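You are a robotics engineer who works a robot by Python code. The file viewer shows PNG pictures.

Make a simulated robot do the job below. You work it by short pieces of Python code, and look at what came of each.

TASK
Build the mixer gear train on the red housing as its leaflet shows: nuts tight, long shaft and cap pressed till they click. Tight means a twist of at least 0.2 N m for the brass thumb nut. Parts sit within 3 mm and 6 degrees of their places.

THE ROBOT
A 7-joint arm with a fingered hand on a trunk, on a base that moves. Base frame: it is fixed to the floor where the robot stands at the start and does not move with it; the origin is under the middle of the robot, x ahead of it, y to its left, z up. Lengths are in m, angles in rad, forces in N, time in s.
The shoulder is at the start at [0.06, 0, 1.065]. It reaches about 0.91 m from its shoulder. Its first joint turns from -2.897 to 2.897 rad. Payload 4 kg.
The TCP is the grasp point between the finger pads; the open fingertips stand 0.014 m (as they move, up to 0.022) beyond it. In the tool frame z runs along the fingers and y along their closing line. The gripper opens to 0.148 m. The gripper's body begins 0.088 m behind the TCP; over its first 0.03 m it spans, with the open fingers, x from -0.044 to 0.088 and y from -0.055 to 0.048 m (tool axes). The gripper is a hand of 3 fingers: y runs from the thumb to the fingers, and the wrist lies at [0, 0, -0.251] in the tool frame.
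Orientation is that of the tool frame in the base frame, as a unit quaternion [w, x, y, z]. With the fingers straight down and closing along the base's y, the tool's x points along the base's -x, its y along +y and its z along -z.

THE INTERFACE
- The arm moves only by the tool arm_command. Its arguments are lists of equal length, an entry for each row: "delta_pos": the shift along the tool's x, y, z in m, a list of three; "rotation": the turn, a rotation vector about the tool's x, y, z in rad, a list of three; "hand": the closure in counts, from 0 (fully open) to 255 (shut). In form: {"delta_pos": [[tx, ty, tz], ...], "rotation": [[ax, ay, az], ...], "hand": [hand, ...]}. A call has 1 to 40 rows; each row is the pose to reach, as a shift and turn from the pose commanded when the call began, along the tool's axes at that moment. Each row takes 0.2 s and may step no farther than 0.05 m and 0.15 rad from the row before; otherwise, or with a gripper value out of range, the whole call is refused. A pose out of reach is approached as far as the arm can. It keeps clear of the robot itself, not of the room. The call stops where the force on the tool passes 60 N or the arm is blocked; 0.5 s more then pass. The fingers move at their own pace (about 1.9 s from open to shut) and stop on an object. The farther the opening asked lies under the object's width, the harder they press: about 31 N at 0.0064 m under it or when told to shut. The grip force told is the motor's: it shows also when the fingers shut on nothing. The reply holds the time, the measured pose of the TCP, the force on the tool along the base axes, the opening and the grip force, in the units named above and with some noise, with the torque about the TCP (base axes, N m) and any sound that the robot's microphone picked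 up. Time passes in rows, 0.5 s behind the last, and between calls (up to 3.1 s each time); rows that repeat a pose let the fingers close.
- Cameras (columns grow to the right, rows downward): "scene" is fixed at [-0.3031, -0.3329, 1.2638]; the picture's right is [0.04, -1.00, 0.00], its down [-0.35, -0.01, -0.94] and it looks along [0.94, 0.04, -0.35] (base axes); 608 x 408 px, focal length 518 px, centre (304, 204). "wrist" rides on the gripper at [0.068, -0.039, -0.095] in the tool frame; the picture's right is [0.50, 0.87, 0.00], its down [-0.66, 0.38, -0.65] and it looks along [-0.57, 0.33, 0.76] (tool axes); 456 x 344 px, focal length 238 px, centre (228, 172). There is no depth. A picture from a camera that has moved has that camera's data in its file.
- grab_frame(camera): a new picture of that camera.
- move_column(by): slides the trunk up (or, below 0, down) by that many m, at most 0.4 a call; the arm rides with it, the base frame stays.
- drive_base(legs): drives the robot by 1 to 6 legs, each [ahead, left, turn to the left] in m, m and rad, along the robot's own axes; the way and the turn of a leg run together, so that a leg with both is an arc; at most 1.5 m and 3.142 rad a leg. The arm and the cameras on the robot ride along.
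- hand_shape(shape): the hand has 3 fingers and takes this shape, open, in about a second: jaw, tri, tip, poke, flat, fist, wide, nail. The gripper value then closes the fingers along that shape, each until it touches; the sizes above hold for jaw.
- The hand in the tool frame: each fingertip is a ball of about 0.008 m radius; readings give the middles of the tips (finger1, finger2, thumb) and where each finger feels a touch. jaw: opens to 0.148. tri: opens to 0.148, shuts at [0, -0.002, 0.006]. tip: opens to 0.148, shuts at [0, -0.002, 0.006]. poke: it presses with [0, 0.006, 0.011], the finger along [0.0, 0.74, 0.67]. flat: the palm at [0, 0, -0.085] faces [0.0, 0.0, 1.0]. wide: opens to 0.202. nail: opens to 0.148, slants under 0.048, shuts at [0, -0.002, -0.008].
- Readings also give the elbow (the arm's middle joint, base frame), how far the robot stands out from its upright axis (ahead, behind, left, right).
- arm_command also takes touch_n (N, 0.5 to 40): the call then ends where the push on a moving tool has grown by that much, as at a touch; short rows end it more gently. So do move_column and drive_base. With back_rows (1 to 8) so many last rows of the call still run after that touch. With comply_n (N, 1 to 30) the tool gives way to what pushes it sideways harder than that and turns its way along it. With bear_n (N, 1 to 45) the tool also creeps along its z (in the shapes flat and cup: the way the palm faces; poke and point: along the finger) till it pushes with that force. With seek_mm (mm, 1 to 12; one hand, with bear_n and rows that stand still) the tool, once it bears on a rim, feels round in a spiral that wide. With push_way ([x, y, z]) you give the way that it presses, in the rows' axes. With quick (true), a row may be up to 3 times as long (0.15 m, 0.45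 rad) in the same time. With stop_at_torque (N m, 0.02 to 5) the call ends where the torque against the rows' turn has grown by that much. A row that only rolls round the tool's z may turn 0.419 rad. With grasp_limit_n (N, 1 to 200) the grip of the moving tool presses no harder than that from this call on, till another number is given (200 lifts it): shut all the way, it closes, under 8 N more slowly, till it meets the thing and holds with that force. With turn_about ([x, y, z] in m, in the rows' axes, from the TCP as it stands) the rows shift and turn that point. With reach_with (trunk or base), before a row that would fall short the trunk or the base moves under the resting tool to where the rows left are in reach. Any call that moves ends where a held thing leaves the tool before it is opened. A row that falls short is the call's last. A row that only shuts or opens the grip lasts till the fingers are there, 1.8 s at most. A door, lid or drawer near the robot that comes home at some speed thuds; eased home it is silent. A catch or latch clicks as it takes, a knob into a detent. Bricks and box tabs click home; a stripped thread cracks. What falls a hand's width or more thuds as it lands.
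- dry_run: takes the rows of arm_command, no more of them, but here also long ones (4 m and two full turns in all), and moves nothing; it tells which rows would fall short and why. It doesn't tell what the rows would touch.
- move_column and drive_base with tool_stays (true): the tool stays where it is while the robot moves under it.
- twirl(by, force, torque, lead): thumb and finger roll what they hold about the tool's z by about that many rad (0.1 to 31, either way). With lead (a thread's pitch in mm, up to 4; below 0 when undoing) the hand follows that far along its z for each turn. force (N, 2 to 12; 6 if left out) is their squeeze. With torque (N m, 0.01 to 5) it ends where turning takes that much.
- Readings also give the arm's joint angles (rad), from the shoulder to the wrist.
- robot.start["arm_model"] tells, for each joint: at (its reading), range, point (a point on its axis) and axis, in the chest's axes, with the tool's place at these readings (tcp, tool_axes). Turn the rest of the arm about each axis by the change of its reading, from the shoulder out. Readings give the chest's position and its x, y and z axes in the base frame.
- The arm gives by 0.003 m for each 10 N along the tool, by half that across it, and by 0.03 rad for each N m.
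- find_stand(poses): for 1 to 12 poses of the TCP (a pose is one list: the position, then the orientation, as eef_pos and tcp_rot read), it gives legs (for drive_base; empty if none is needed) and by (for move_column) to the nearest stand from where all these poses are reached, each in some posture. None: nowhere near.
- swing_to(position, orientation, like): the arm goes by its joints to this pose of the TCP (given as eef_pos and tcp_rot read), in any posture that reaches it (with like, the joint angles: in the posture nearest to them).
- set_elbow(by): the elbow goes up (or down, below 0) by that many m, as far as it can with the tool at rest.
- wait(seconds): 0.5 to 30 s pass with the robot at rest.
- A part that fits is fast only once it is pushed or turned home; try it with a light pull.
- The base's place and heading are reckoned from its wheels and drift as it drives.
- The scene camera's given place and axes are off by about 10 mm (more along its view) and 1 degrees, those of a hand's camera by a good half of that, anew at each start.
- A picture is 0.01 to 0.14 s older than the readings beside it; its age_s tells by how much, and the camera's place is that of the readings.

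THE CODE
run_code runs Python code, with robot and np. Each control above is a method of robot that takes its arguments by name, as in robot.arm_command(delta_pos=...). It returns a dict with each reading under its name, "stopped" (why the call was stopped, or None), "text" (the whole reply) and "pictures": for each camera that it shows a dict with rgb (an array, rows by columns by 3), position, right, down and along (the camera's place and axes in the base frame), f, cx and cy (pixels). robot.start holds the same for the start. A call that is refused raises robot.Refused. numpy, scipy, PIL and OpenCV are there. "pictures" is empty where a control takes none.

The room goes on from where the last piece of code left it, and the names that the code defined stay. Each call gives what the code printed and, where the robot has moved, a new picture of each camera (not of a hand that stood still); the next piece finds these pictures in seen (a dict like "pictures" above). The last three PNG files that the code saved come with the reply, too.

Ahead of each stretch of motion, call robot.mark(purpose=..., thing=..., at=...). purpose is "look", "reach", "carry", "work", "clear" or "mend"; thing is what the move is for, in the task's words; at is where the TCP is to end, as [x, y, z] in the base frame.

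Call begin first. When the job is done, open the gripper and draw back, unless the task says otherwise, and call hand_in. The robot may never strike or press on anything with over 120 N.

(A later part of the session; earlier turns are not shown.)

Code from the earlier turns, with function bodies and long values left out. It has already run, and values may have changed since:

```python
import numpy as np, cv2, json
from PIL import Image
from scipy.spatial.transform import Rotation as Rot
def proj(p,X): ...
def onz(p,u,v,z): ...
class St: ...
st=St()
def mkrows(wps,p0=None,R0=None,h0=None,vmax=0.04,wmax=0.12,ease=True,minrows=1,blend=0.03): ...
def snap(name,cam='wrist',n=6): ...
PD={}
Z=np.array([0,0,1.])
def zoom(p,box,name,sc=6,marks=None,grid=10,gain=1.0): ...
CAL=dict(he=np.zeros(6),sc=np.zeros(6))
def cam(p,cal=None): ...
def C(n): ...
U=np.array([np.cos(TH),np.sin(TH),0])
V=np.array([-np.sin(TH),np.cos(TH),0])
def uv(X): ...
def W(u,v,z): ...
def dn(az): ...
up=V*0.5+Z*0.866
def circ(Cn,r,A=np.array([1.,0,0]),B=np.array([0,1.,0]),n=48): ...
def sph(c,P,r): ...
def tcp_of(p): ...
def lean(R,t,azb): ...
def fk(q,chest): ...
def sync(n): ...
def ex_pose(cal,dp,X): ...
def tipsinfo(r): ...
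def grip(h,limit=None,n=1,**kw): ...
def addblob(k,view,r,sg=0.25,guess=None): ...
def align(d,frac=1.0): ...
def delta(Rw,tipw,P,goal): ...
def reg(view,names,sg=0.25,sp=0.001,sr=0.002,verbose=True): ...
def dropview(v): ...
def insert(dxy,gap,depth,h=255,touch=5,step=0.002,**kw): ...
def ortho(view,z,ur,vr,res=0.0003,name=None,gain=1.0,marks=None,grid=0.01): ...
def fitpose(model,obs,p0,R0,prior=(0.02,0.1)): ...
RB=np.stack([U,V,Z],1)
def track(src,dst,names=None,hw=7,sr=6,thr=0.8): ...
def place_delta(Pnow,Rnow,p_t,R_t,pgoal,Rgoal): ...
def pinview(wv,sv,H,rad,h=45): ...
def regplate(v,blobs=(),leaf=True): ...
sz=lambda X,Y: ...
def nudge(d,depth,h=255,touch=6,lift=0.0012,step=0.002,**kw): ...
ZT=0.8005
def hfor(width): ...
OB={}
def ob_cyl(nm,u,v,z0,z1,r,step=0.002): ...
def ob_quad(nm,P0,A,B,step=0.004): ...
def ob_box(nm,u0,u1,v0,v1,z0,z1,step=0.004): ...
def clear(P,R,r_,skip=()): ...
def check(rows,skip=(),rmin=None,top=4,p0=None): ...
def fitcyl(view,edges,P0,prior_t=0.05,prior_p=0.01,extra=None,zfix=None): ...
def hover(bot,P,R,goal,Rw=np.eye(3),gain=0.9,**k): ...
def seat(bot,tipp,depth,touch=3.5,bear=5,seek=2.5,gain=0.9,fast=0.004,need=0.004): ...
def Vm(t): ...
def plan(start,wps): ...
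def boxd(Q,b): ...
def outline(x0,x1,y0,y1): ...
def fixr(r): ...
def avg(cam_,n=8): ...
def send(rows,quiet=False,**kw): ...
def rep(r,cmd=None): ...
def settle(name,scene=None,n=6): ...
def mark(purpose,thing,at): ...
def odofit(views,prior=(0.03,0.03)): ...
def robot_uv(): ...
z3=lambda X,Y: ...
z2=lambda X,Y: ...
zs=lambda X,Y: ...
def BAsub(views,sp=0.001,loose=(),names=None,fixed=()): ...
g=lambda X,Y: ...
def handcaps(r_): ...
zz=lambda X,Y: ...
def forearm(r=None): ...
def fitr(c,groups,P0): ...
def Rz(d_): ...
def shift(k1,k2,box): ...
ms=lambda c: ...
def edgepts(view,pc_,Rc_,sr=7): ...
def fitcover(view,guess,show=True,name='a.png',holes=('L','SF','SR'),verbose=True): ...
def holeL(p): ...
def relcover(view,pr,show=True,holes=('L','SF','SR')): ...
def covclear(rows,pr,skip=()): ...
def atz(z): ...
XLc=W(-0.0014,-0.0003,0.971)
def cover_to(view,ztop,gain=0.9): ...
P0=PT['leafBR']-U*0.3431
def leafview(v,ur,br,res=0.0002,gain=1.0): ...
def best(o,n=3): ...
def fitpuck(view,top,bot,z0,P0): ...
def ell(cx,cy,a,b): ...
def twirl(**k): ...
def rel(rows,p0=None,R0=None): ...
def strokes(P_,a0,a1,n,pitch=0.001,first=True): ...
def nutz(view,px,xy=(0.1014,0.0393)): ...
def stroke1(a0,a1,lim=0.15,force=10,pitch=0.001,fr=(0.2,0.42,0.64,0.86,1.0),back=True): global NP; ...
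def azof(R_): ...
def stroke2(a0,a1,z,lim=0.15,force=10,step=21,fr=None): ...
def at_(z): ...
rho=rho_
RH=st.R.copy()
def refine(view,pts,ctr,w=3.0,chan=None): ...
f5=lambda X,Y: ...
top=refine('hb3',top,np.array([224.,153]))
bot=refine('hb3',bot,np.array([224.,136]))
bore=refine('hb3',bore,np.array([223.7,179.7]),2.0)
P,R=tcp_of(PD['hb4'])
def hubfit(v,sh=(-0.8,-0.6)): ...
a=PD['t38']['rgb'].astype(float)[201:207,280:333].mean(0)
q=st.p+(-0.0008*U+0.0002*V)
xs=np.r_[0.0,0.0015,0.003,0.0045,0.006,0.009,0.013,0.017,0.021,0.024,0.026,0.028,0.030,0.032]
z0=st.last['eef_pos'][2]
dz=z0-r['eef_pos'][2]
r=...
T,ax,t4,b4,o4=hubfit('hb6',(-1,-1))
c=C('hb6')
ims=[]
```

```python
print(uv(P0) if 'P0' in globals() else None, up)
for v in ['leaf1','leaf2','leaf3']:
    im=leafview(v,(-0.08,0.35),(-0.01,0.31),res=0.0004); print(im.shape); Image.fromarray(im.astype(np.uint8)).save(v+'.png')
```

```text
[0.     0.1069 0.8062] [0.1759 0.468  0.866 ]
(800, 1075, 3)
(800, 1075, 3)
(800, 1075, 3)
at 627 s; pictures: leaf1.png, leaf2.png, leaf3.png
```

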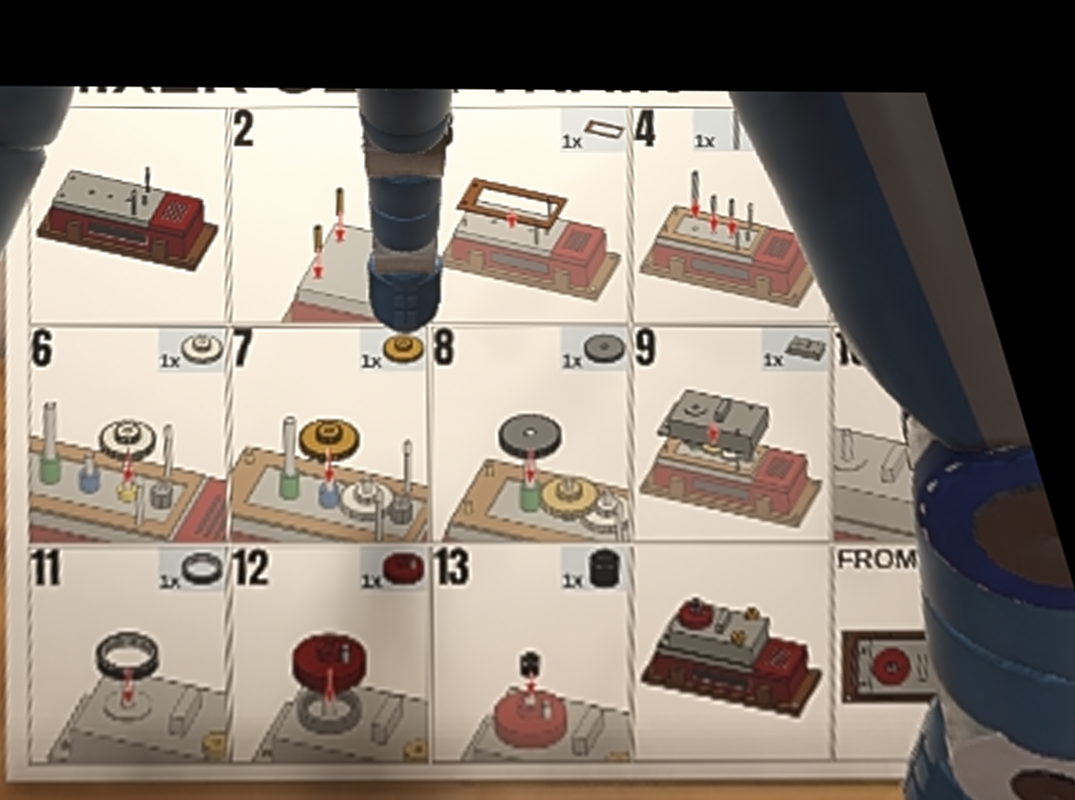

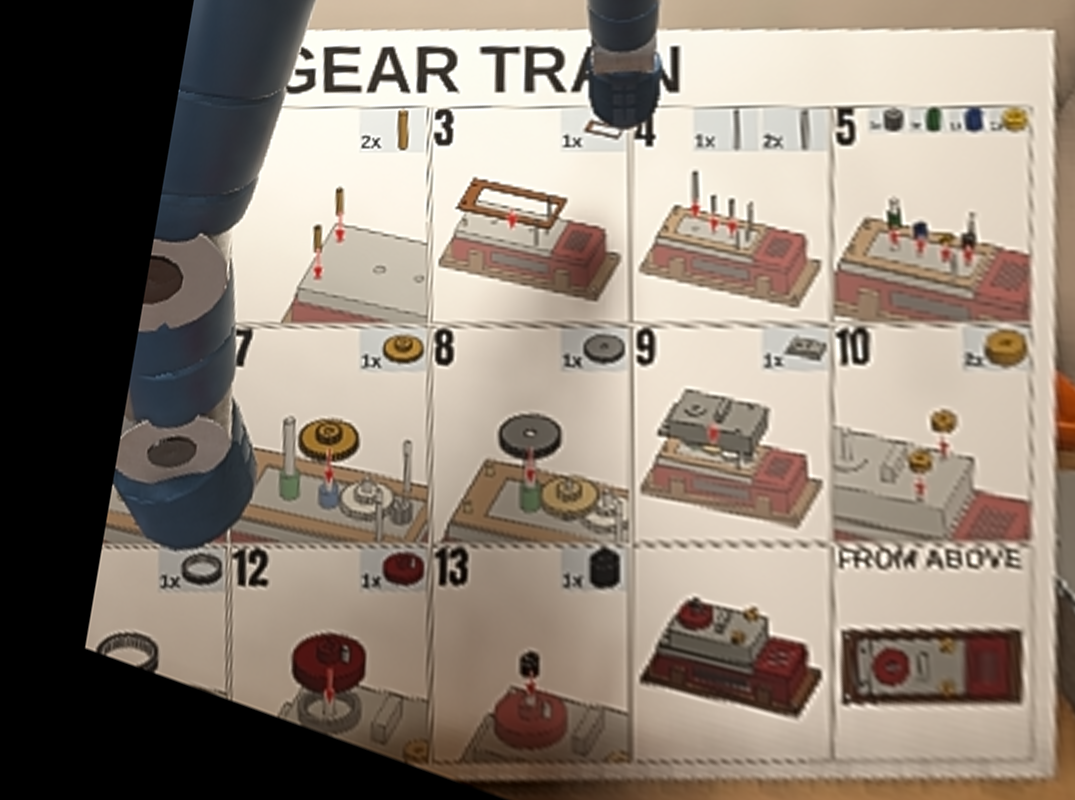

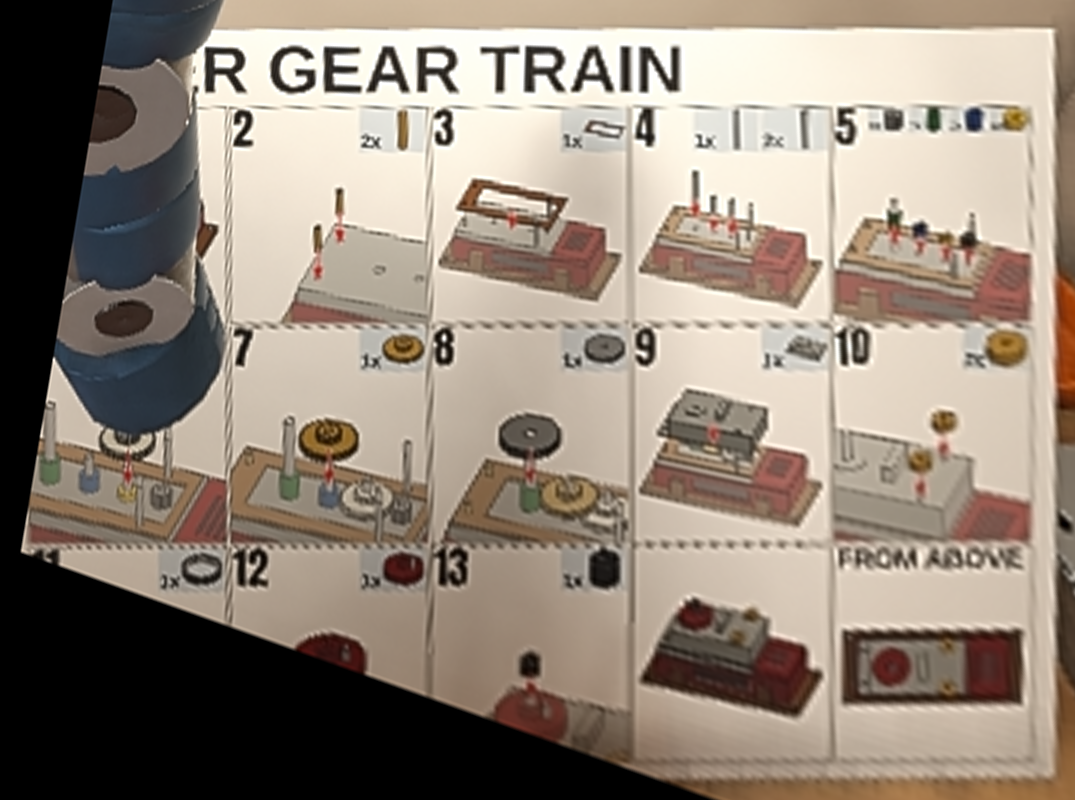

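```python
for k in ['leaflet','leafback','gusset2','tray','rail1','rail2','endwall','backwall','bin','chest']:
    X=np.array([uv(x) for x in OB[k][::7]]); print(k,X.min(0),X.max(0),len(OB[k]))
```

```text
leaflet [-0.0764  0.1062  0.8061] [0.3413 0.2565 1.065 ] 8056
leafback [-0.0764  0.1097  0.8041] [0.3413 0.26   1.063 ] 8056
gusset2 [0.2583 0.215  0.803 ] [0.2623 0.2884 1.    ] 162
tray [-0.268   0.0211  0.8005] [-0.1479  0.23    0.8035] 7580
rail1 [-0.268   0.072   0.8005] [-0.147  0.081  0.813] 488
rail2 [-0.268   0.172   0.8005] [-0.147  0.181  0.813] 488
endwall [ 0.556 -0.4    0.7  ] [0.556 0.45  1.5  ] 7134
backwall [-0.3    0.412  0.8  ] [0.55  0.412 1.5  ] 6264
bin [0.372  0.24   0.8005] [0.49 0.38 0.83] 2371
chest [ 0.0414 -0.486   0.83  ] [ 0.3714 -0.156   0.99  ] 5332
at 627 s; pictures: none, as the robot has not moved
```

```python
Pc=W(-0.1165,0.2028,0.816)
for az in (0,30,45,60,75,90,105,120):
    row=[]
    for ln in (0,4,8,12):
        R_=lean(dn(az),ln,180)
        row.append((ln,best(clear(Pc,R_,0.024,('cap',)),1)[0]))
    print(az,[(l,b[0],float(b[1]),b[2]) for l,b in row])
print(RB.T@lean(dn(60),10,180)[:,2])
zoom(cam(PD['t39']),(110,90,310,330),'z.png',4,gain=1.2)
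```

```text
0 [(0, 'leafback', 0.7, 'f2lobe'), (4, 'leafback', -7.7, 'palm'), (8, 'leafback', -16.0, 'palm'), (12, 'leaflet', -24.9, 'flange')]
30 [(0, 'leafback', 1.0, 'palm'), (4, 'leafback', -7.7, 'palm'), (8, 'leafback', -16.0, 'palm'), (12, 'leaflet', -24.9, 'flange')]
45 [(0, 'tray', 0.1, 'f1tip'), (4, 'leafback', -7.7, 'palm'), (8, 'leafback', -16.0, 'palm'), (12, 'leaflet', -24.9, 'flange')]
60 [(0, 'tray', -0.3, 'f1tip'), (4, 'leafback', -7.7, 'palm'), (8, 'leafback', -16.0, 'palm'), (12, 'leaflet', -24.9, 'flange')]
75 [(0, 'leafback', -4.0, 'thlobe'), (4, 'leafback', -10.8, 'thlobe'), (8, 'leafback', -16.4, 'thlobe'), (12, 'leaflet', -24.9, 'flange')]
90 [(0, 'leafback', -7.2, 'thlobe'), (4, 'leafback', -11.3, 'thlobe'), (8, 'leafback', -16.0, 'palm'), (12, 'leaflet', -24.9, 'flange')]
105 [(0, 'leafback', -4.1, 'thlobe'), (4, 'leafback', -7.7, 'palm'), (8, 'leafback', -16.0, 'palm'), (12, 'leaflet', -24.9, 'flange')]
120 [(0, 'leafback', 0.7, 'thlobe'), (4, 'leafback', -7.7, 'palm'), (8, 'leafback', -16.0, 'palm'), (12, 'leaflet', -24.9, 'flange')]
[-0.1736 -0.     -0.9848]
at 627 s; pictures: z.png
```

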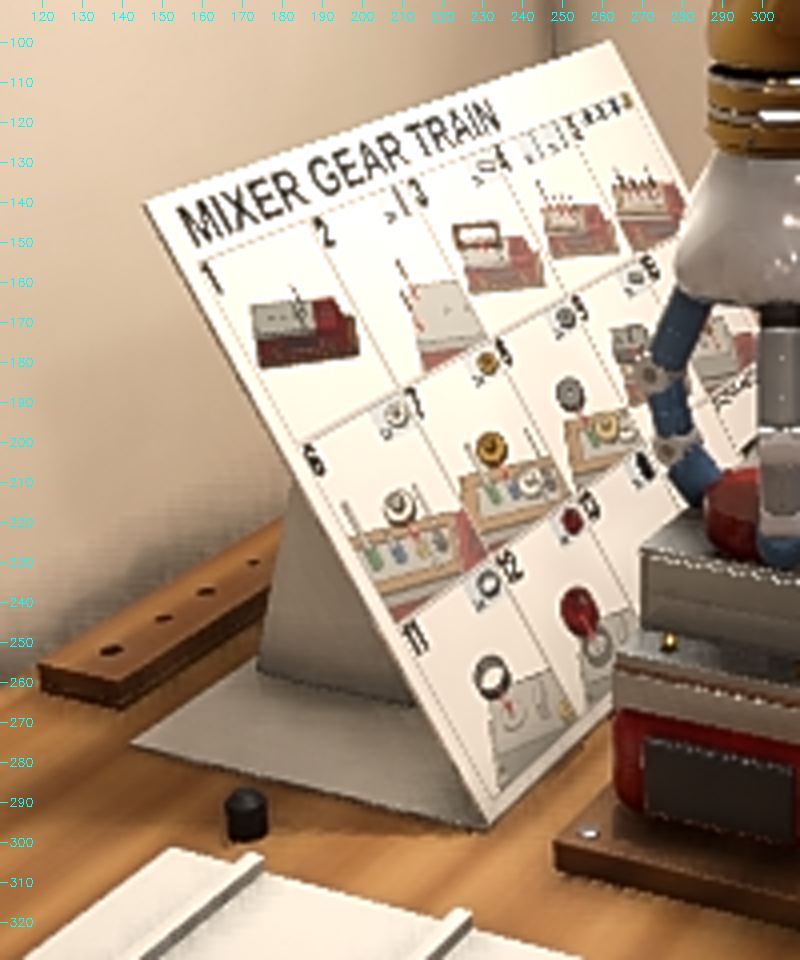

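```python
ob_box('leafbase',-0.077,0.342,0.11,0.30,ZT,0.8045)
ob_box('gusset1',0.003,0.007,0.13,0.29,ZT,0.85)
Pc=W(-0.1165,0.2028,0.8165)
for az in (30,45,60,75,90,105):
  for azb in (-30,0,30):
    out=[]
    for ln in (5,7):
        R_=lean(dn(az),ln,azb); Pt=W(-0.1165,0.2028,0.811)-R_[:,2]*0.0055
        o=clear(Pt,R_,0.021,('cap',)); out.append((ln,[(a,float(b),c_) for a,b,c_ in best(o,3) if a!='leaflet'][:2]))
    print(az,azb,out)
```

```text
30 -30 [(5, [('tray', 1.8, 'f1tip'), ('leafbase', 9.8, 'f2tip')]), (7, [('tray', 1.0, 'f1tip'), ('leafbase', 10.2, 'f2tip')])]
30 0 [(5, [('tray', 2.0, 'f1tip'), ('leafbase', 10.4, 'f2tip')]), (7, [('tray', 1.3, 'f1tip'), ('leafbase', 11.2, 'f2tip')])]
30 30 [(5, [('tray', 2.7, 'f1tip'), ('leafback', 10.3, 'palm')]), (7, [('tray', 2.3, 'f1tip'), ('leafbase', 11.4, 'f2tip')])]
45 -30 [(5, [('tray', 0.3, 'f1tip'), ('leafback', 12.2, 'palm')]), (7, [('tray', -0.5, 'f1tip'), ('leafbase', 13.4, 'f2tip')])]
45 0 [(5, [('tray', 0.3, 'f1tip'), ('leafback', 12.6, 'palm')]), (7, [('tray', -0.5, 'f1tip'), ('leafbase', 14.4, 'f2tip')])]
45 30 [(5, [('tray', 0.8, 'f1tip'), ('leafback', 10.3, 'palm')]), (7, [('tray', 0.2, 'f1tip'), ('leafback', 14.1, 'palm')])]
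60 -30 [(5, [('tray', 0.0, 'f1tip'), ('leafback', 11.6, 'thprox')]), (7, [('tray', -0.6, 'f1tip'), ('rail2', 11.9, 'f1tip')])]
60 0 [(5, [('tray', -0.2, 'f1tip'), ('leafback', 11.4, 'thprox')]), (7, [('tray', -1.0, 'f1tip'), ('rail2', 11.7, 'f1tip')])]
60 30 [(5, [('tray', 0.0, 'f1tip'), ('leafback', 10.3, 'palm')]), (7, [('tray', -0.7, 'f1tip'), ('leafback', 11.3, 'thprox')])]
75 -30 [(5, [('tray', 0.8, 'f1tip'), ('leafback', 4.7, 'thlobe')]), (7, [('tray', 0.2, 'f1tip'), ('rail2', 4.8, 'f1tip')])]
75 0 [(5, [('tray', 0.3, 'f1tip'), ('rail2', 4.6, 'f1tip')]), (7, [('tray', -0.5, 'f1tip'), ('rail2', 4.3, 'f1mid')])]
75 30 [(5, [('tray', 0.3, 'f1tip'), ('rail2', 4.5, 'f1tip')]), (7, [('tray', -0.5, 'f1tip'), ('rail2', 3.7, 'f1mid')])]
90 -30 [(5, [('rail2', -0.3, 'f1tip'), ('leafback', 1.4, 'thlobe')]), (7, [('rail2', -0.4, 'f1tip'), ('tray', 2.3, 'f1tip')])]
90 0 [(5, [('rail2', -1.0, 'f1mid'), ('leafback', 1.1, 'thlobe')]), (7, [('rail2', -2.1, 'f1mid'), ('tray', 1.3, 'f1tip')])]
90 30 [(5, [('rail2', -1.6, 'f1mid'), ('leafback', -1.0, 'thlobe')]), (7, [('rail2', -2.9, 'f1mid'), ('tray', 0.9, 'f1tip')])]
105 -30 [(5, [('rail2', 0.5, 'f1tip'), ('leafback', 3.2, 'thlobe')]), (7, [('rail2', 0.3, 'f1tip'), ('tray', 5.7, 'f1tip')])]
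105 0 [(5, [('rail2', -0.6, 'f1mid'), ('leafback', 1.3, 'thlobe')]), (7, [('rail2', -1.6, 'f1mid'), ('leafback', 4.3, 'thlobe')])]
105 30 [(5, [('leafback', -2.0, 'thlobe'), ('rail2', -1.3, 'f1mid')]), (7, [('rail2', -2.7, 'f1mid'), ('leafback', 0.2, 'thlobe')])]
at 627 s; pictures: none, as the robot has not moved
```

```python
ob_cyl('hub',-0.0014,-0.0003,0.931,0.9485,0.0333); ob_cyl('hubboss',-0.0014,-0.0003,0.9485,0.960,0.0105); ob_cyl('hubpin',0.0153,0.0,0.9485,0.9615,0.004)
Xc=W(-0.1165,0.2028,ZT)
for az in (10,20,30):
    R_=lean(dn(az),5.5,0); Pt=Xc+Z*0.0108-R_[:,2]*0.0055
    print(az,best(clear(Pt,R_,0.021,('cap',)),4))
RC=lean(dn(25),5.5,0); PC=Xc+Z*0.0108-RC[:,2]*0.0055
sync('hb6'); print(uv(st.p))
hO=hfor(0.073); hC=int(round(255*(1-(0.022-0.008)/0.074))); print(hO,rho(hO),hC,rho(hC))
p0=st.p.copy()
wps=[(p0+Z*0.022,RH,hO),(p0+Z*0.045-U*0.008,RH,hO),(W(-0.06,0.02,1.005),dn(70),hO+10),(W(-0.135,0.10,0.96),lean(dn(42),4,0),hC-15),(W(-0.138,0.18,0.885),RC,hC),(PC+Z*0.04-U*0.006,RC,hC),(PC+Z*0.022-U*0.002,RC,hC)]
rows=mkrows(wps,h0=hO,vmax=0.035,wmax=0.13)
print(len(rows)); check(rows,top=7)
print(robot.dry_run(**rel(rows))['text'])
for p_,R_,h_ in rows: print(uv(p_),round(azof(R_)),round(h_), best(clear(p_,R_,rho(h_)),2))
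```

```text
10 [('tray', np.float64(6.7), 'f1tip'), ('leafbase', np.float64(8.8), 'f2tip'), ('rail2', np.float64(10.4), 'thtip'), ('leafback', np.float64(10.7), 'f2lobe')]
20 [('tray', np.float64(4.0), 'f1tip'), ('leafbase', np.float64(9.5), 'f2tip'), ('leafback', np.float64(13.7), 'palm'), ('leaflet', np.float64(14.6), 'palm')]
30 [('tray', np.float64(2.1), 'f1tip'), ('leafbase', np.float64(10.8), 'f2tip'), ('leafback', np.float64(13.7), 'palm'), ('leaflet', np.float64(14.6), 'palm')]
[-0.0901 -0.1287  1.1263]
129 0.044564705882352944 207 0.02192941176470588
18
  clear mm: [('leafback', np.float64(5.9), 'f2prox', 14), ('leaflet', np.float64(6.2), 'f2prox', 14), ('cap', np.float64(12.9), 'f1tip', 17), ('tray', np.float64(20.7), 'f1tip', 17), ('rail2', np.float64(23.8), 'thtip', 17), ('leafbase', np.float64(27.7), 'f2tip', 17), ('shL', np.float64(37.4), 'thtip', 8)]
would fall short: row 14, 15, 16, 17, 18 (row 14: the arm is stretched; short by 0.012 m and 0.035 rad; no clear posture reaches the last pose from here; it does with the base 0.1 m ahead and 0.0 to the left and the trunk moved by -0.3; with reach_with the robot looks for a place from which the rows are in reach)
fingertips at the last pose, as now bent (base frame): [[0.564, 0.05, 0.652], [0.623, 0.021, 0.659], [0.569, -0.017, 0.654]]
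[-0.0901 -0.1287  1.1452] 82 129 []
[-0.0969 -0.1242  1.1663] 82 129 []
[-0.0911 -0.1016  1.1411] 80 131 []
[-0.0854 -0.0791  1.1159] 78 132 []
[-0.0796 -0.0566  1.0907] 76 134 []
[-0.0738 -0.034   1.0654] 74 135 []
[-0.0681 -0.0115  1.0402] 73 137 []
[-0.0623  0.011   1.015 ] 71 138 [('shL', np.float64(43.5), 'thtip'), ('leaflet', np.float64(139.8), 'f2mid')]
[-0.0717  0.0324  0.998 ] 66 147 [('shL', np.float64(37.4), 'thtip'), ('hub', np.float64(37.9), 'thtip')]
[-0.091   0.0531  0.9864] 58 161 [('hub', np.float64(43.7), 'thtip'), ('ring', np.float64(51.3), 'thtip')]
[-0.1104  0.0738  0.9748] 51 175 [('cover', np.float64(63.6), 'thtip'), ('hub', np.float64(64.5), 'thmid')]
[-0.1298  0.0944  0.9631] 44 188 [('leaflet', np.float64(62.7), 'f2mid'), ('leafback', np.float64(66.5), 'f2mid')]
[-0.1357  0.1182  0.9429] 38 195 [('leaflet', np.float64(40.3), 'f2mid'), ('leafback', np.float64(43.6), 'f2mid')]
[-0.1366  0.1433  0.9194] 33 200 [('leaflet', np.float64(15.5), 'f2prox'), ('leafback', np.float64(18.7), 'f2prox')]
[-0.1376  0.1683  0.896 ] 28 205 [('leafback', np.float64(7.0), 'f2prox'), ('leaflet', np.float64(8.7), 'f2prox')]
[-0.131   0.1906  0.8719] 25 207 [('leaflet', np.float64(14.0), 'f2lobe'), ('leafback', np.float64(14.3), 'f2lobe')]
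[-0.1216  0.2028  0.8505] 25 207 [('leafback', np.float64(9.7), 'f2lobe'), ('leaflet', np.float64(12.2), 'f2lobe')]
[-0.119   0.2028  0.8388] 25 207 [('leafback', np.float64(11.3), 'f2lobe'), ('cap', np.float64(12.9), 'f1tip')]
at 627 s; pictures: scene, wrist
```

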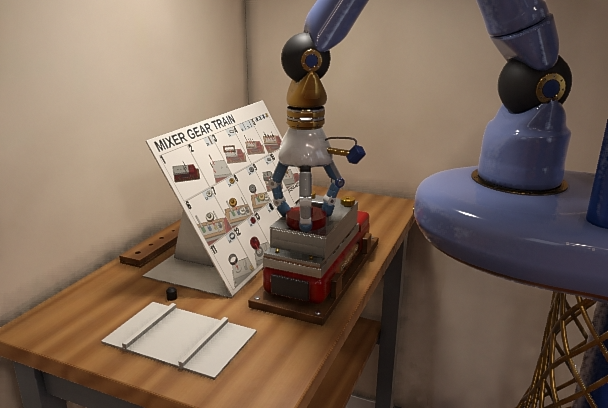

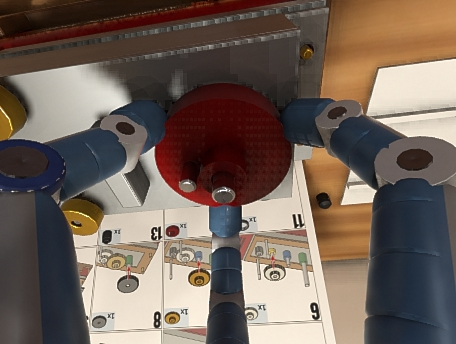

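```python
RCAP=RC.copy(); PCAP=PC.copy()
c4=C('hb4'); Rc4_=np.stack([c4['right'],c4['down'],c4['along']],1)
RC=(R.T@Rc4_)@Rot.from_rotvec(CAL['he'][3:]).as_matrix().T
print(RC.T.round(4)); print(uv(tcp_of(PD['hb4'])[0]),uv(P),uv(tcp_of(PD['hb2'])[0]))
sync('hb6'); print(uv(st.p), uv(np.array(st.last['eef_pos'])), azof(st.R))
RCAP=lean(dn(22),6,0); PCAP=Xc+Z*0.0108-RCAP[:,2]*0.0055
p0=st.p.copy()
wps=[(p0+Z*0.022,RH,hO),(p0+Z*0.043-U*0.006,RH,hO),(W(-0.06,0.02,1.003),dn(70),hO+10),(W(-0.145,0.10,0.955),lean(dn(42),4,0),hC-15),(W(-0.150,0.175,0.885),RCAP,hC),(PCAP+Z*0.036-U*0.010,RCAP,hC),(PCAP+Z*0.021-U*0.002,RCAP,hC)]
rows=mkrows(wps,h0=hO,vmax=0.035,wmax=0.13)
print(len(rows)); check(rows,top=7)
print(robot.dry_run(**rel(rows))['text'])
for p_,R_,h_ in rows: print(uv(p_),round(azof(R_)),round(h_), [(a,float(b),c_) for a,b,c_ in best(clear(p_,R_,rho(h_)),2)])
```

```text
[[ 0.5     0.866   0.0001]
 [-0.6562  0.3789 -0.6526]
 [-0.5652  0.3262  0.7577]]
[-0.0015 -0.0009  0.9769] [-0.0015 -0.0009  0.9769] [ 0.3014 -0.0175  0.8177]
[-0.0031  0.0007  0.9496] [-0.0041 -0.0006  0.9501] 82.00072778082738
13
  clear mm: [('hub', np.float64(10.1), 'thtip', 0), ('leafback', np.float64(10.9), 'f2lobe', 12), ('cap', np.float64(12.1), 'f1tip', 12), ('leaflet', np.float64(13.6), 'f2lobe', 12), ('rib', np.float64(13.7), 'thtip', 0), ('ring', np.float64(18.2), 'thtip', 0), ('hubpin', np.float64(18.8), 'thtip', 1)]
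every row is in reach
fingertips at the last pose, as now bent (base frame): [[0.439, -0.039, 0.828], [0.496, -0.071, 0.835], [0.44, -0.106, 0.83]]
[-0.0031  0.0007  0.9685] 82 129 [('hub', 10.1, 'thtip'), ('rib', 13.7, 'thtip')]
[-0.0175  0.0039  0.9944] 80 131 [('shL', 24.5, 'thtip'), ('hubpin', 26.7, 'thtip')]
[-0.0484  0.0156  1.0006] 73 137 [('shL', 23.0, 'thtip'), ('hubboss', 29.5, 'thtip')]
[-0.0737  0.0329  0.9952] 65 148 [('hub', 35.9, 'thtip'), ('shL', 38.0, 'thtip')]
[-0.0957  0.0536  0.9829] 58 161 [('hub', 45.3, 'thtip'), ('ring', 52.7, 'thtip')]
[-0.1176  0.0742  0.9705] 51 175 [('cover', 67.4, 'thtip'), ('hub', 69.0, 'thmid')]
[-0.1395  0.0949  0.9581] 44 189 [('leaflet', 63.9, 'f2mid'), ('leafback', 67.5, 'f2mid')]
[-0.1463  0.1188  0.9374] 37 196 [('leaflet', 44.1, 'f2prox'), ('leafback', 47.6, 'f2prox')]
[-0.1479  0.1438  0.9141] 30 201 [('leaflet', 22.7, 'f2prox'), ('leafback', 25.0, 'f2prox')]
[-0.1496  0.1689  0.8907] 24 206 [('leafback', 17.6, 'f2prox'), ('leaflet', 18.7, 'f2prox')]
[-0.1377  0.1899  0.8677] 22 207 [('leaflet', 20.8, 'f2lobe'), ('leafback', 20.9, 'f2prox')]
[-0.1247  0.2028  0.8484] 22 207 [('leafback', 12.3, 'f2lobe'), ('leaflet', 14.5, 'f2lobe')]
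[-0.1191  0.2028  0.8378] 22 207 [('leafback', 10.9, 'f2lobe'), ('cap', 12.1, 'f1tip')]
at 627 s; pictures: scene, wrist
```

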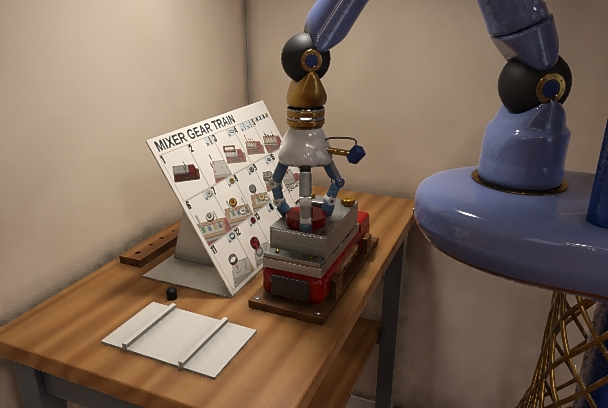

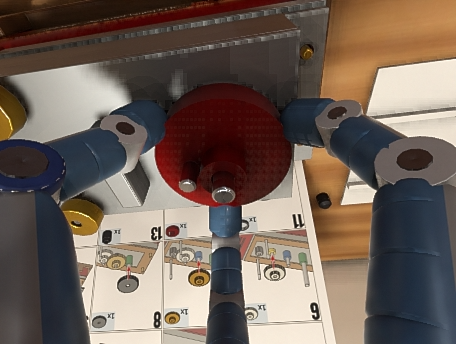

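```python
mark('clear','red hub',p0+Z*0.043)
r=grip(hO); snap('hb7',n=6)
assert r['gripper_width']>0.067
ra=[(p0+Z*0.010,RH,hO)]+mkrows(wps[:4]+[wps[4]],p0=p0+Z*0.010,h0=hO,vmax=0.033,wmax=0.13,ease=False)
rb=mkrows(wps[5:],p0=ra[-1][0],R0=ra[-1][1],h0=hC,vmax=0.018,ease=False)
rb=rb+[(rb[-1][0]-Z*0.001,RCAP,hC)]
rows=ra+rb; print(len(rows)); assert check(rows,top=4)>0.008
mark('reach','black cap',PCAP)
r=send(rows); tipsinfo(r); forearm()
settle('cp1','t40',n=8)
zoom(C('hb7'),(140,60,320,220),'z2.png',5,gain=2.0)
zoom(C('cp1'),(150,70,310,230),'z.png',6,[proj(C('cp1'),circ(Xc,0.009,U,V,n=40)),proj(C('cp1'),Xc+Z*0.017).ravel()],gain=1.5)
zoom(cam(PD['t40']),(270,165,350,245),'z3.png',11,gain=1.5)
```

```text
stopped: no | t 628.0 uvz [-0.0036 -0.0003  0.9496] F [-0.5 -0.5  0.4] T [-0.02, -0.03, 0.01] w 0.0735 gf 0.1 cmd-meas [0.6 1.  0. ]
   > mean force: [-0.07, 0.11, -0.02]
   tips [[0.039, 0.0226, 0.0059], [-0.038, 0.0211, 0.0057], [-0.0002, -0.0452, 0.0066]] mean mm [ 0.3 -0.5  6.1]
16
  clear mm: [('hub', np.float64(3.7), 'thtip', 0), ('rib', np.float64(8.7), 'thtip', 0), ('leafback', np.float64(10.9), 'f2lobe', 14), ('cap', np.float64(11.5), 'f1tip', 15)]
Traceback (most recent call last):
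  File "code224", line 8, in <module>
    rows=ra+rb; print(len(rows)); assert check(rows,top=4)>0.008
                                         ^^^^^^^^^^^^^^^^^^^^^^^
AssertionError
at 628 s; pictures: scene, wrist
```

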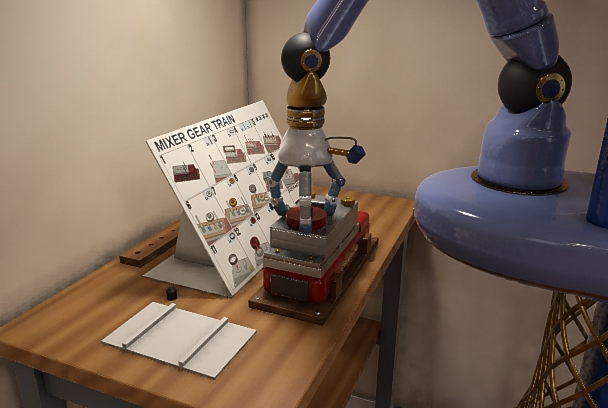

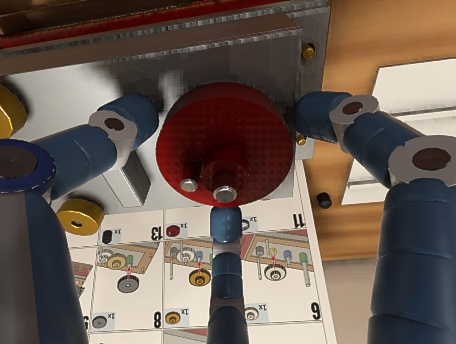

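```python
assert check(rows[2:],top=4)>0.008
mark('reach','black cap',PCAP)
r=send(rows); tipsinfo(r); forearm()
settle('cp1','t40',n=8)
zoom(C('hb7'),(140,60,320,220),'z2.png',5,gain=2.0)
zoom(C('cp1'),(150,70,310,230),'z.png',6,[proj(C('cp1'),circ(Xc,0.009,U,V,n=40)),proj(C('cp1'),Xc+Z*0.017).ravel()],gain=1.5)
zoom(cam(PD['t40']),(270,165,350,245),'z3.png',11,gain=1.5)
```

```text
clear mm: [('leafback', np.float64(10.9), 'f2lobe', 12), ('cap', np.float64(11.5), 'f1tip', 13), ('leaflet', np.float64(13.6), 'f2lobe', 12), ('tray', np.float64(18.9), 'f1tip', 13)]
stopped: no | t 631.5 uvz [-0.1202  0.2013  0.8373] F [ 0.2 -0.6 -0.2] T [-0.03, -0.05, -0.03] w 0.0289 gf 0.0 cmd-meas [ 1.1  1.5 -0.5]
   tips [[0.0183, 0.0112, 0.0063], [-0.0184, 0.011, 0.0062], [0.0006, -0.0224, 0.0058]] mean mm [ 0.2 -0.1  6.1]
  elbow [ 0.0107 -0.0529  1.2146] forearm dir [ 0.44 -0.75  0.49] axis to leaflet edge 0.093 at 0.000 from wrist fk tcp [-0.1195  0.2004  0.837 ]
at 632 s; pictures: scene, wrist, z2.png, z.png, z3.png
```

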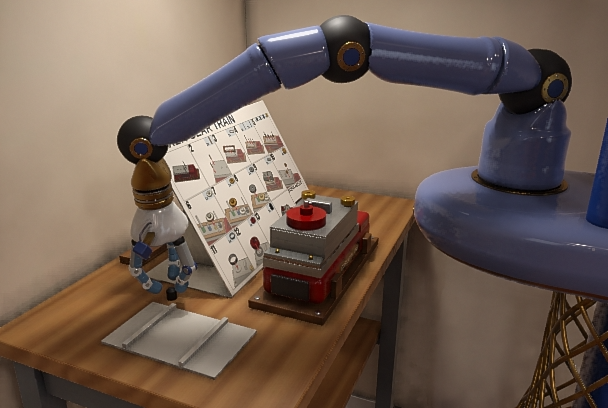

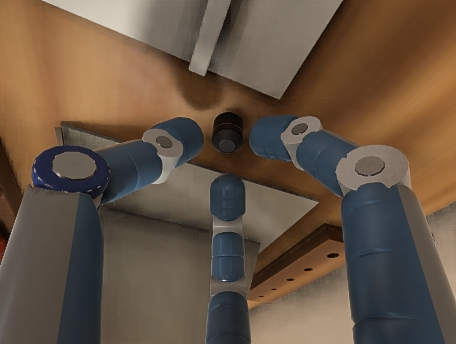

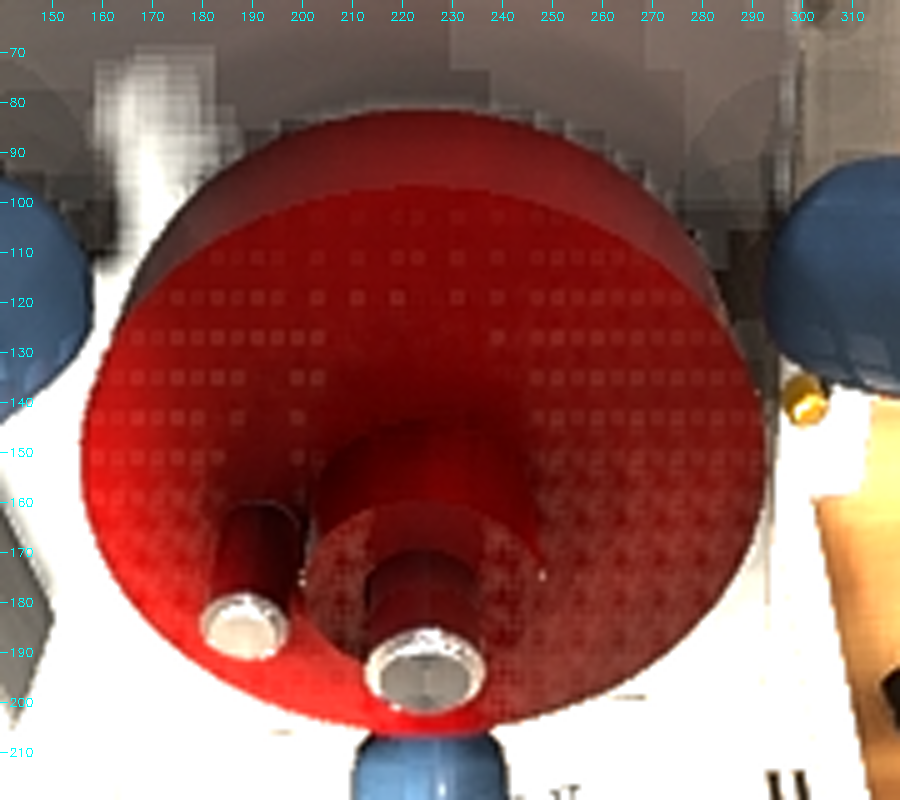

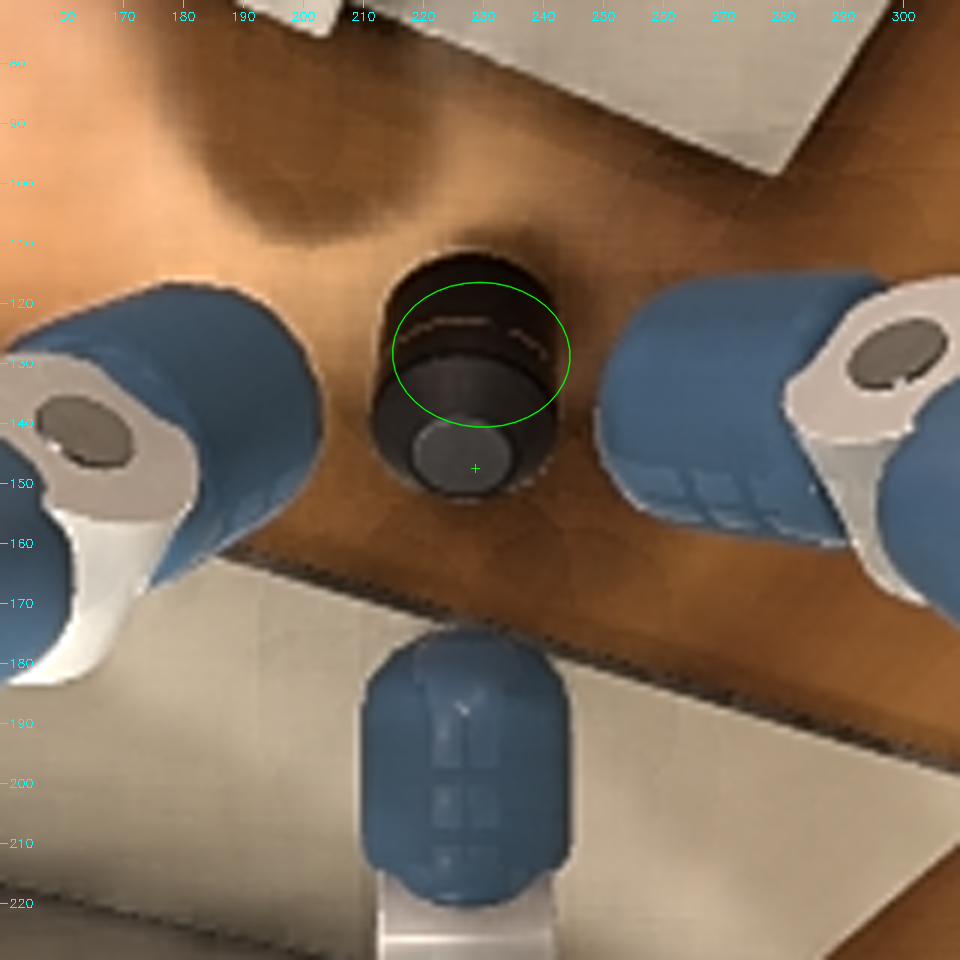

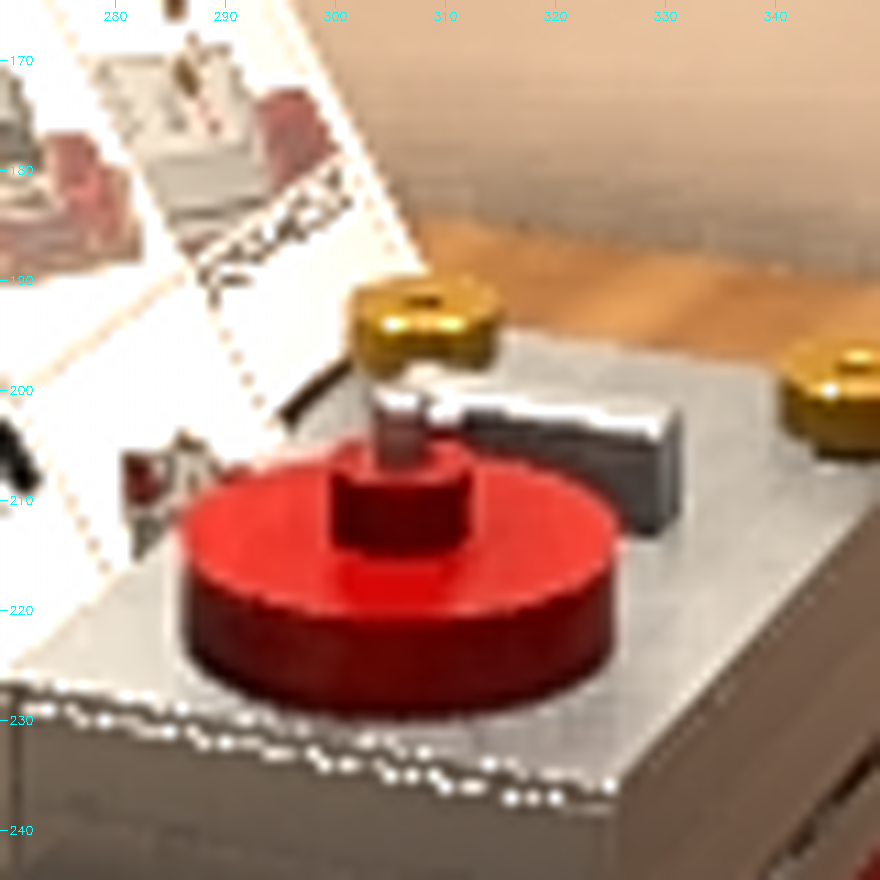

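```python
zoom(C('cp1'),(200,100,256,160),'z.png',15,gain=3.0)
f6=lambda X,Y:(X/6+149.5,Y/6+69.5)
sh_=[f6(*q) for q in [(465,355),(371,415),(558,418),(400,373),(530,373),(385,462),(545,465)]]
bt_=[f6(*q) for q in [(470,252),(420,266),(520,266),(392,297),(548,297)]]
Tc,rc_,hc_=fitpuck('cp1',sh_,bt_,ZT,Xc)
c=C('cp1');P,R=tcp_of(PD['cp1']);print(uv(P),uv(PD['cp1']['eef']),np.degrees(RB.T@R[:,2]).round(1))
for z in (0.815,0.816,0.817,0.818,0.819): print(z,uv(onz(c,*f6(462,457),z)))
for z in (0.807,0.808,0.809,0.810): print(z,np.linalg.norm((onz(c,*f6(470,319),z)-Tc)[:2]))
```

```text
top [-0.1195  0.2005  0.8163] r 0.0086 h 0.0158 [-0.8  0.6  0.3 -0.2  1.1  0.1 -0.2  0.4 -0.1  0.2 -0.5 -0.9]
[-0.1199  0.2009  0.8357] [-0.1204  0.2014  0.8376] [  6.1  -0.1 -57. ]
0.815 [-0.1152  0.2019  0.815 ]
0.816 [-0.1161  0.2016  0.816 ]
0.817 [-0.1169  0.2013  0.817 ]
0.818 [-0.1177  0.201   0.818 ]
0.819 [-0.1185  0.2008  0.819 ]
0.807 0.005619681800883439
0.808 0.006326721790954231
0.809 0.007033813076193461
0.81 0.007740941600042306
at 632 s; pictures: z.png
```

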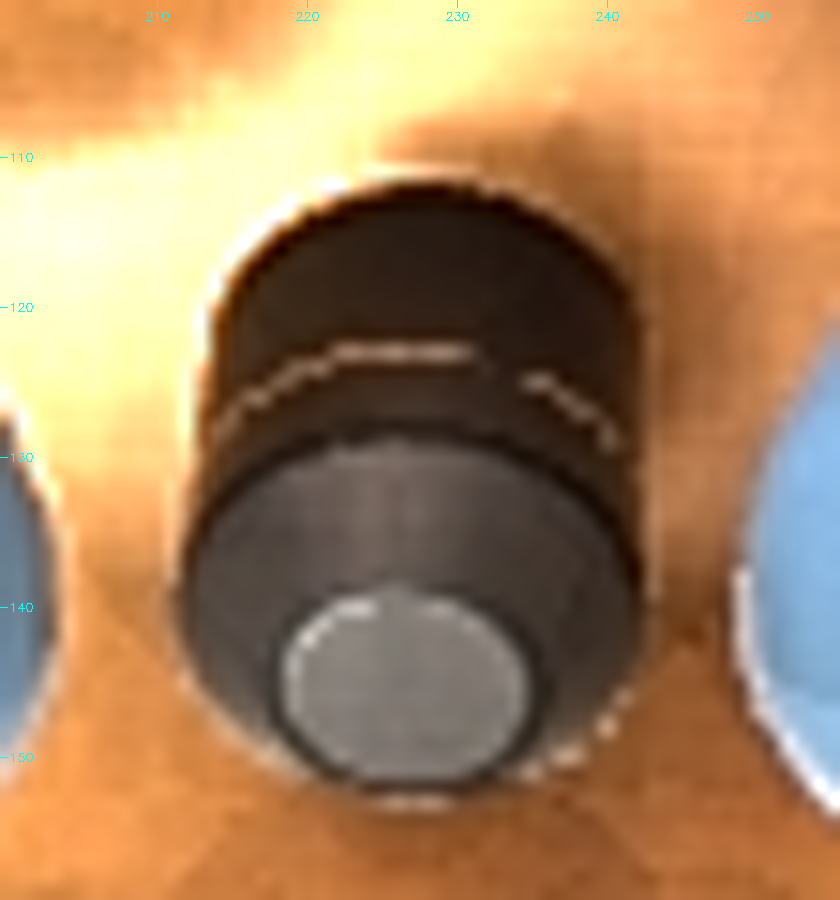

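```python
q=st.p+0.0004*U-0.0002*V-Z*0.0187
mark('reach','black cap',q)
h2=int(round(255*(1-(0.0205-0.008)/0.074)))
r=send([(st.p+(q-st.p)*f,RCAP,h) for f,h in ((0.35,hC),(0.7,hC),(0.92,hC),(1,hC))],touch_n=6)
assert not r['stopped']
r=grip(255,12); 
snap('cp2',n=8); PD['t41']=avg('scene',10)
zoom(C('cp2'),(180,110,280,210),'z.png',9,gain=2.5)
zoom(cam(PD['t41']),(130,250,210,320),'z3.png',11,gain=1.8)
```

```text
stopped: no | t 633.3 uvz [-0.12    0.2     0.8181] F [-0.1 -0.6  0.1] T [-0.02, 0.0, 0.01] w 0.029 gf 0.1 cmd-meas [ 1.3  2.6 -0. ]
stopped: no | t 634.8 uvz [-0.1199  0.2     0.8182] F [ 0.2  0.5 -0.5] T [0.01, 0.0, -0.01] w 0.0156 gf 11.8 cmd-meas [ 1.2  2.6 -0.1]
   > mean force: [0.06, 0.08, -0.09]
   > touch: [[0.0076, 0.0037, 0.0059], [-0.008, 0.0043, 0.0049], [0.0, -0.0099, 0.0054]]
   tips [[0.012, 0.0073, 0.0048], [-0.0118, 0.0074, 0.0052], [0.0001, -0.0143, 0.0047]] mean mm [0.1 0.1 4.9]
at 635 s; pictures: scene, wrist, z.png, z3.png
```

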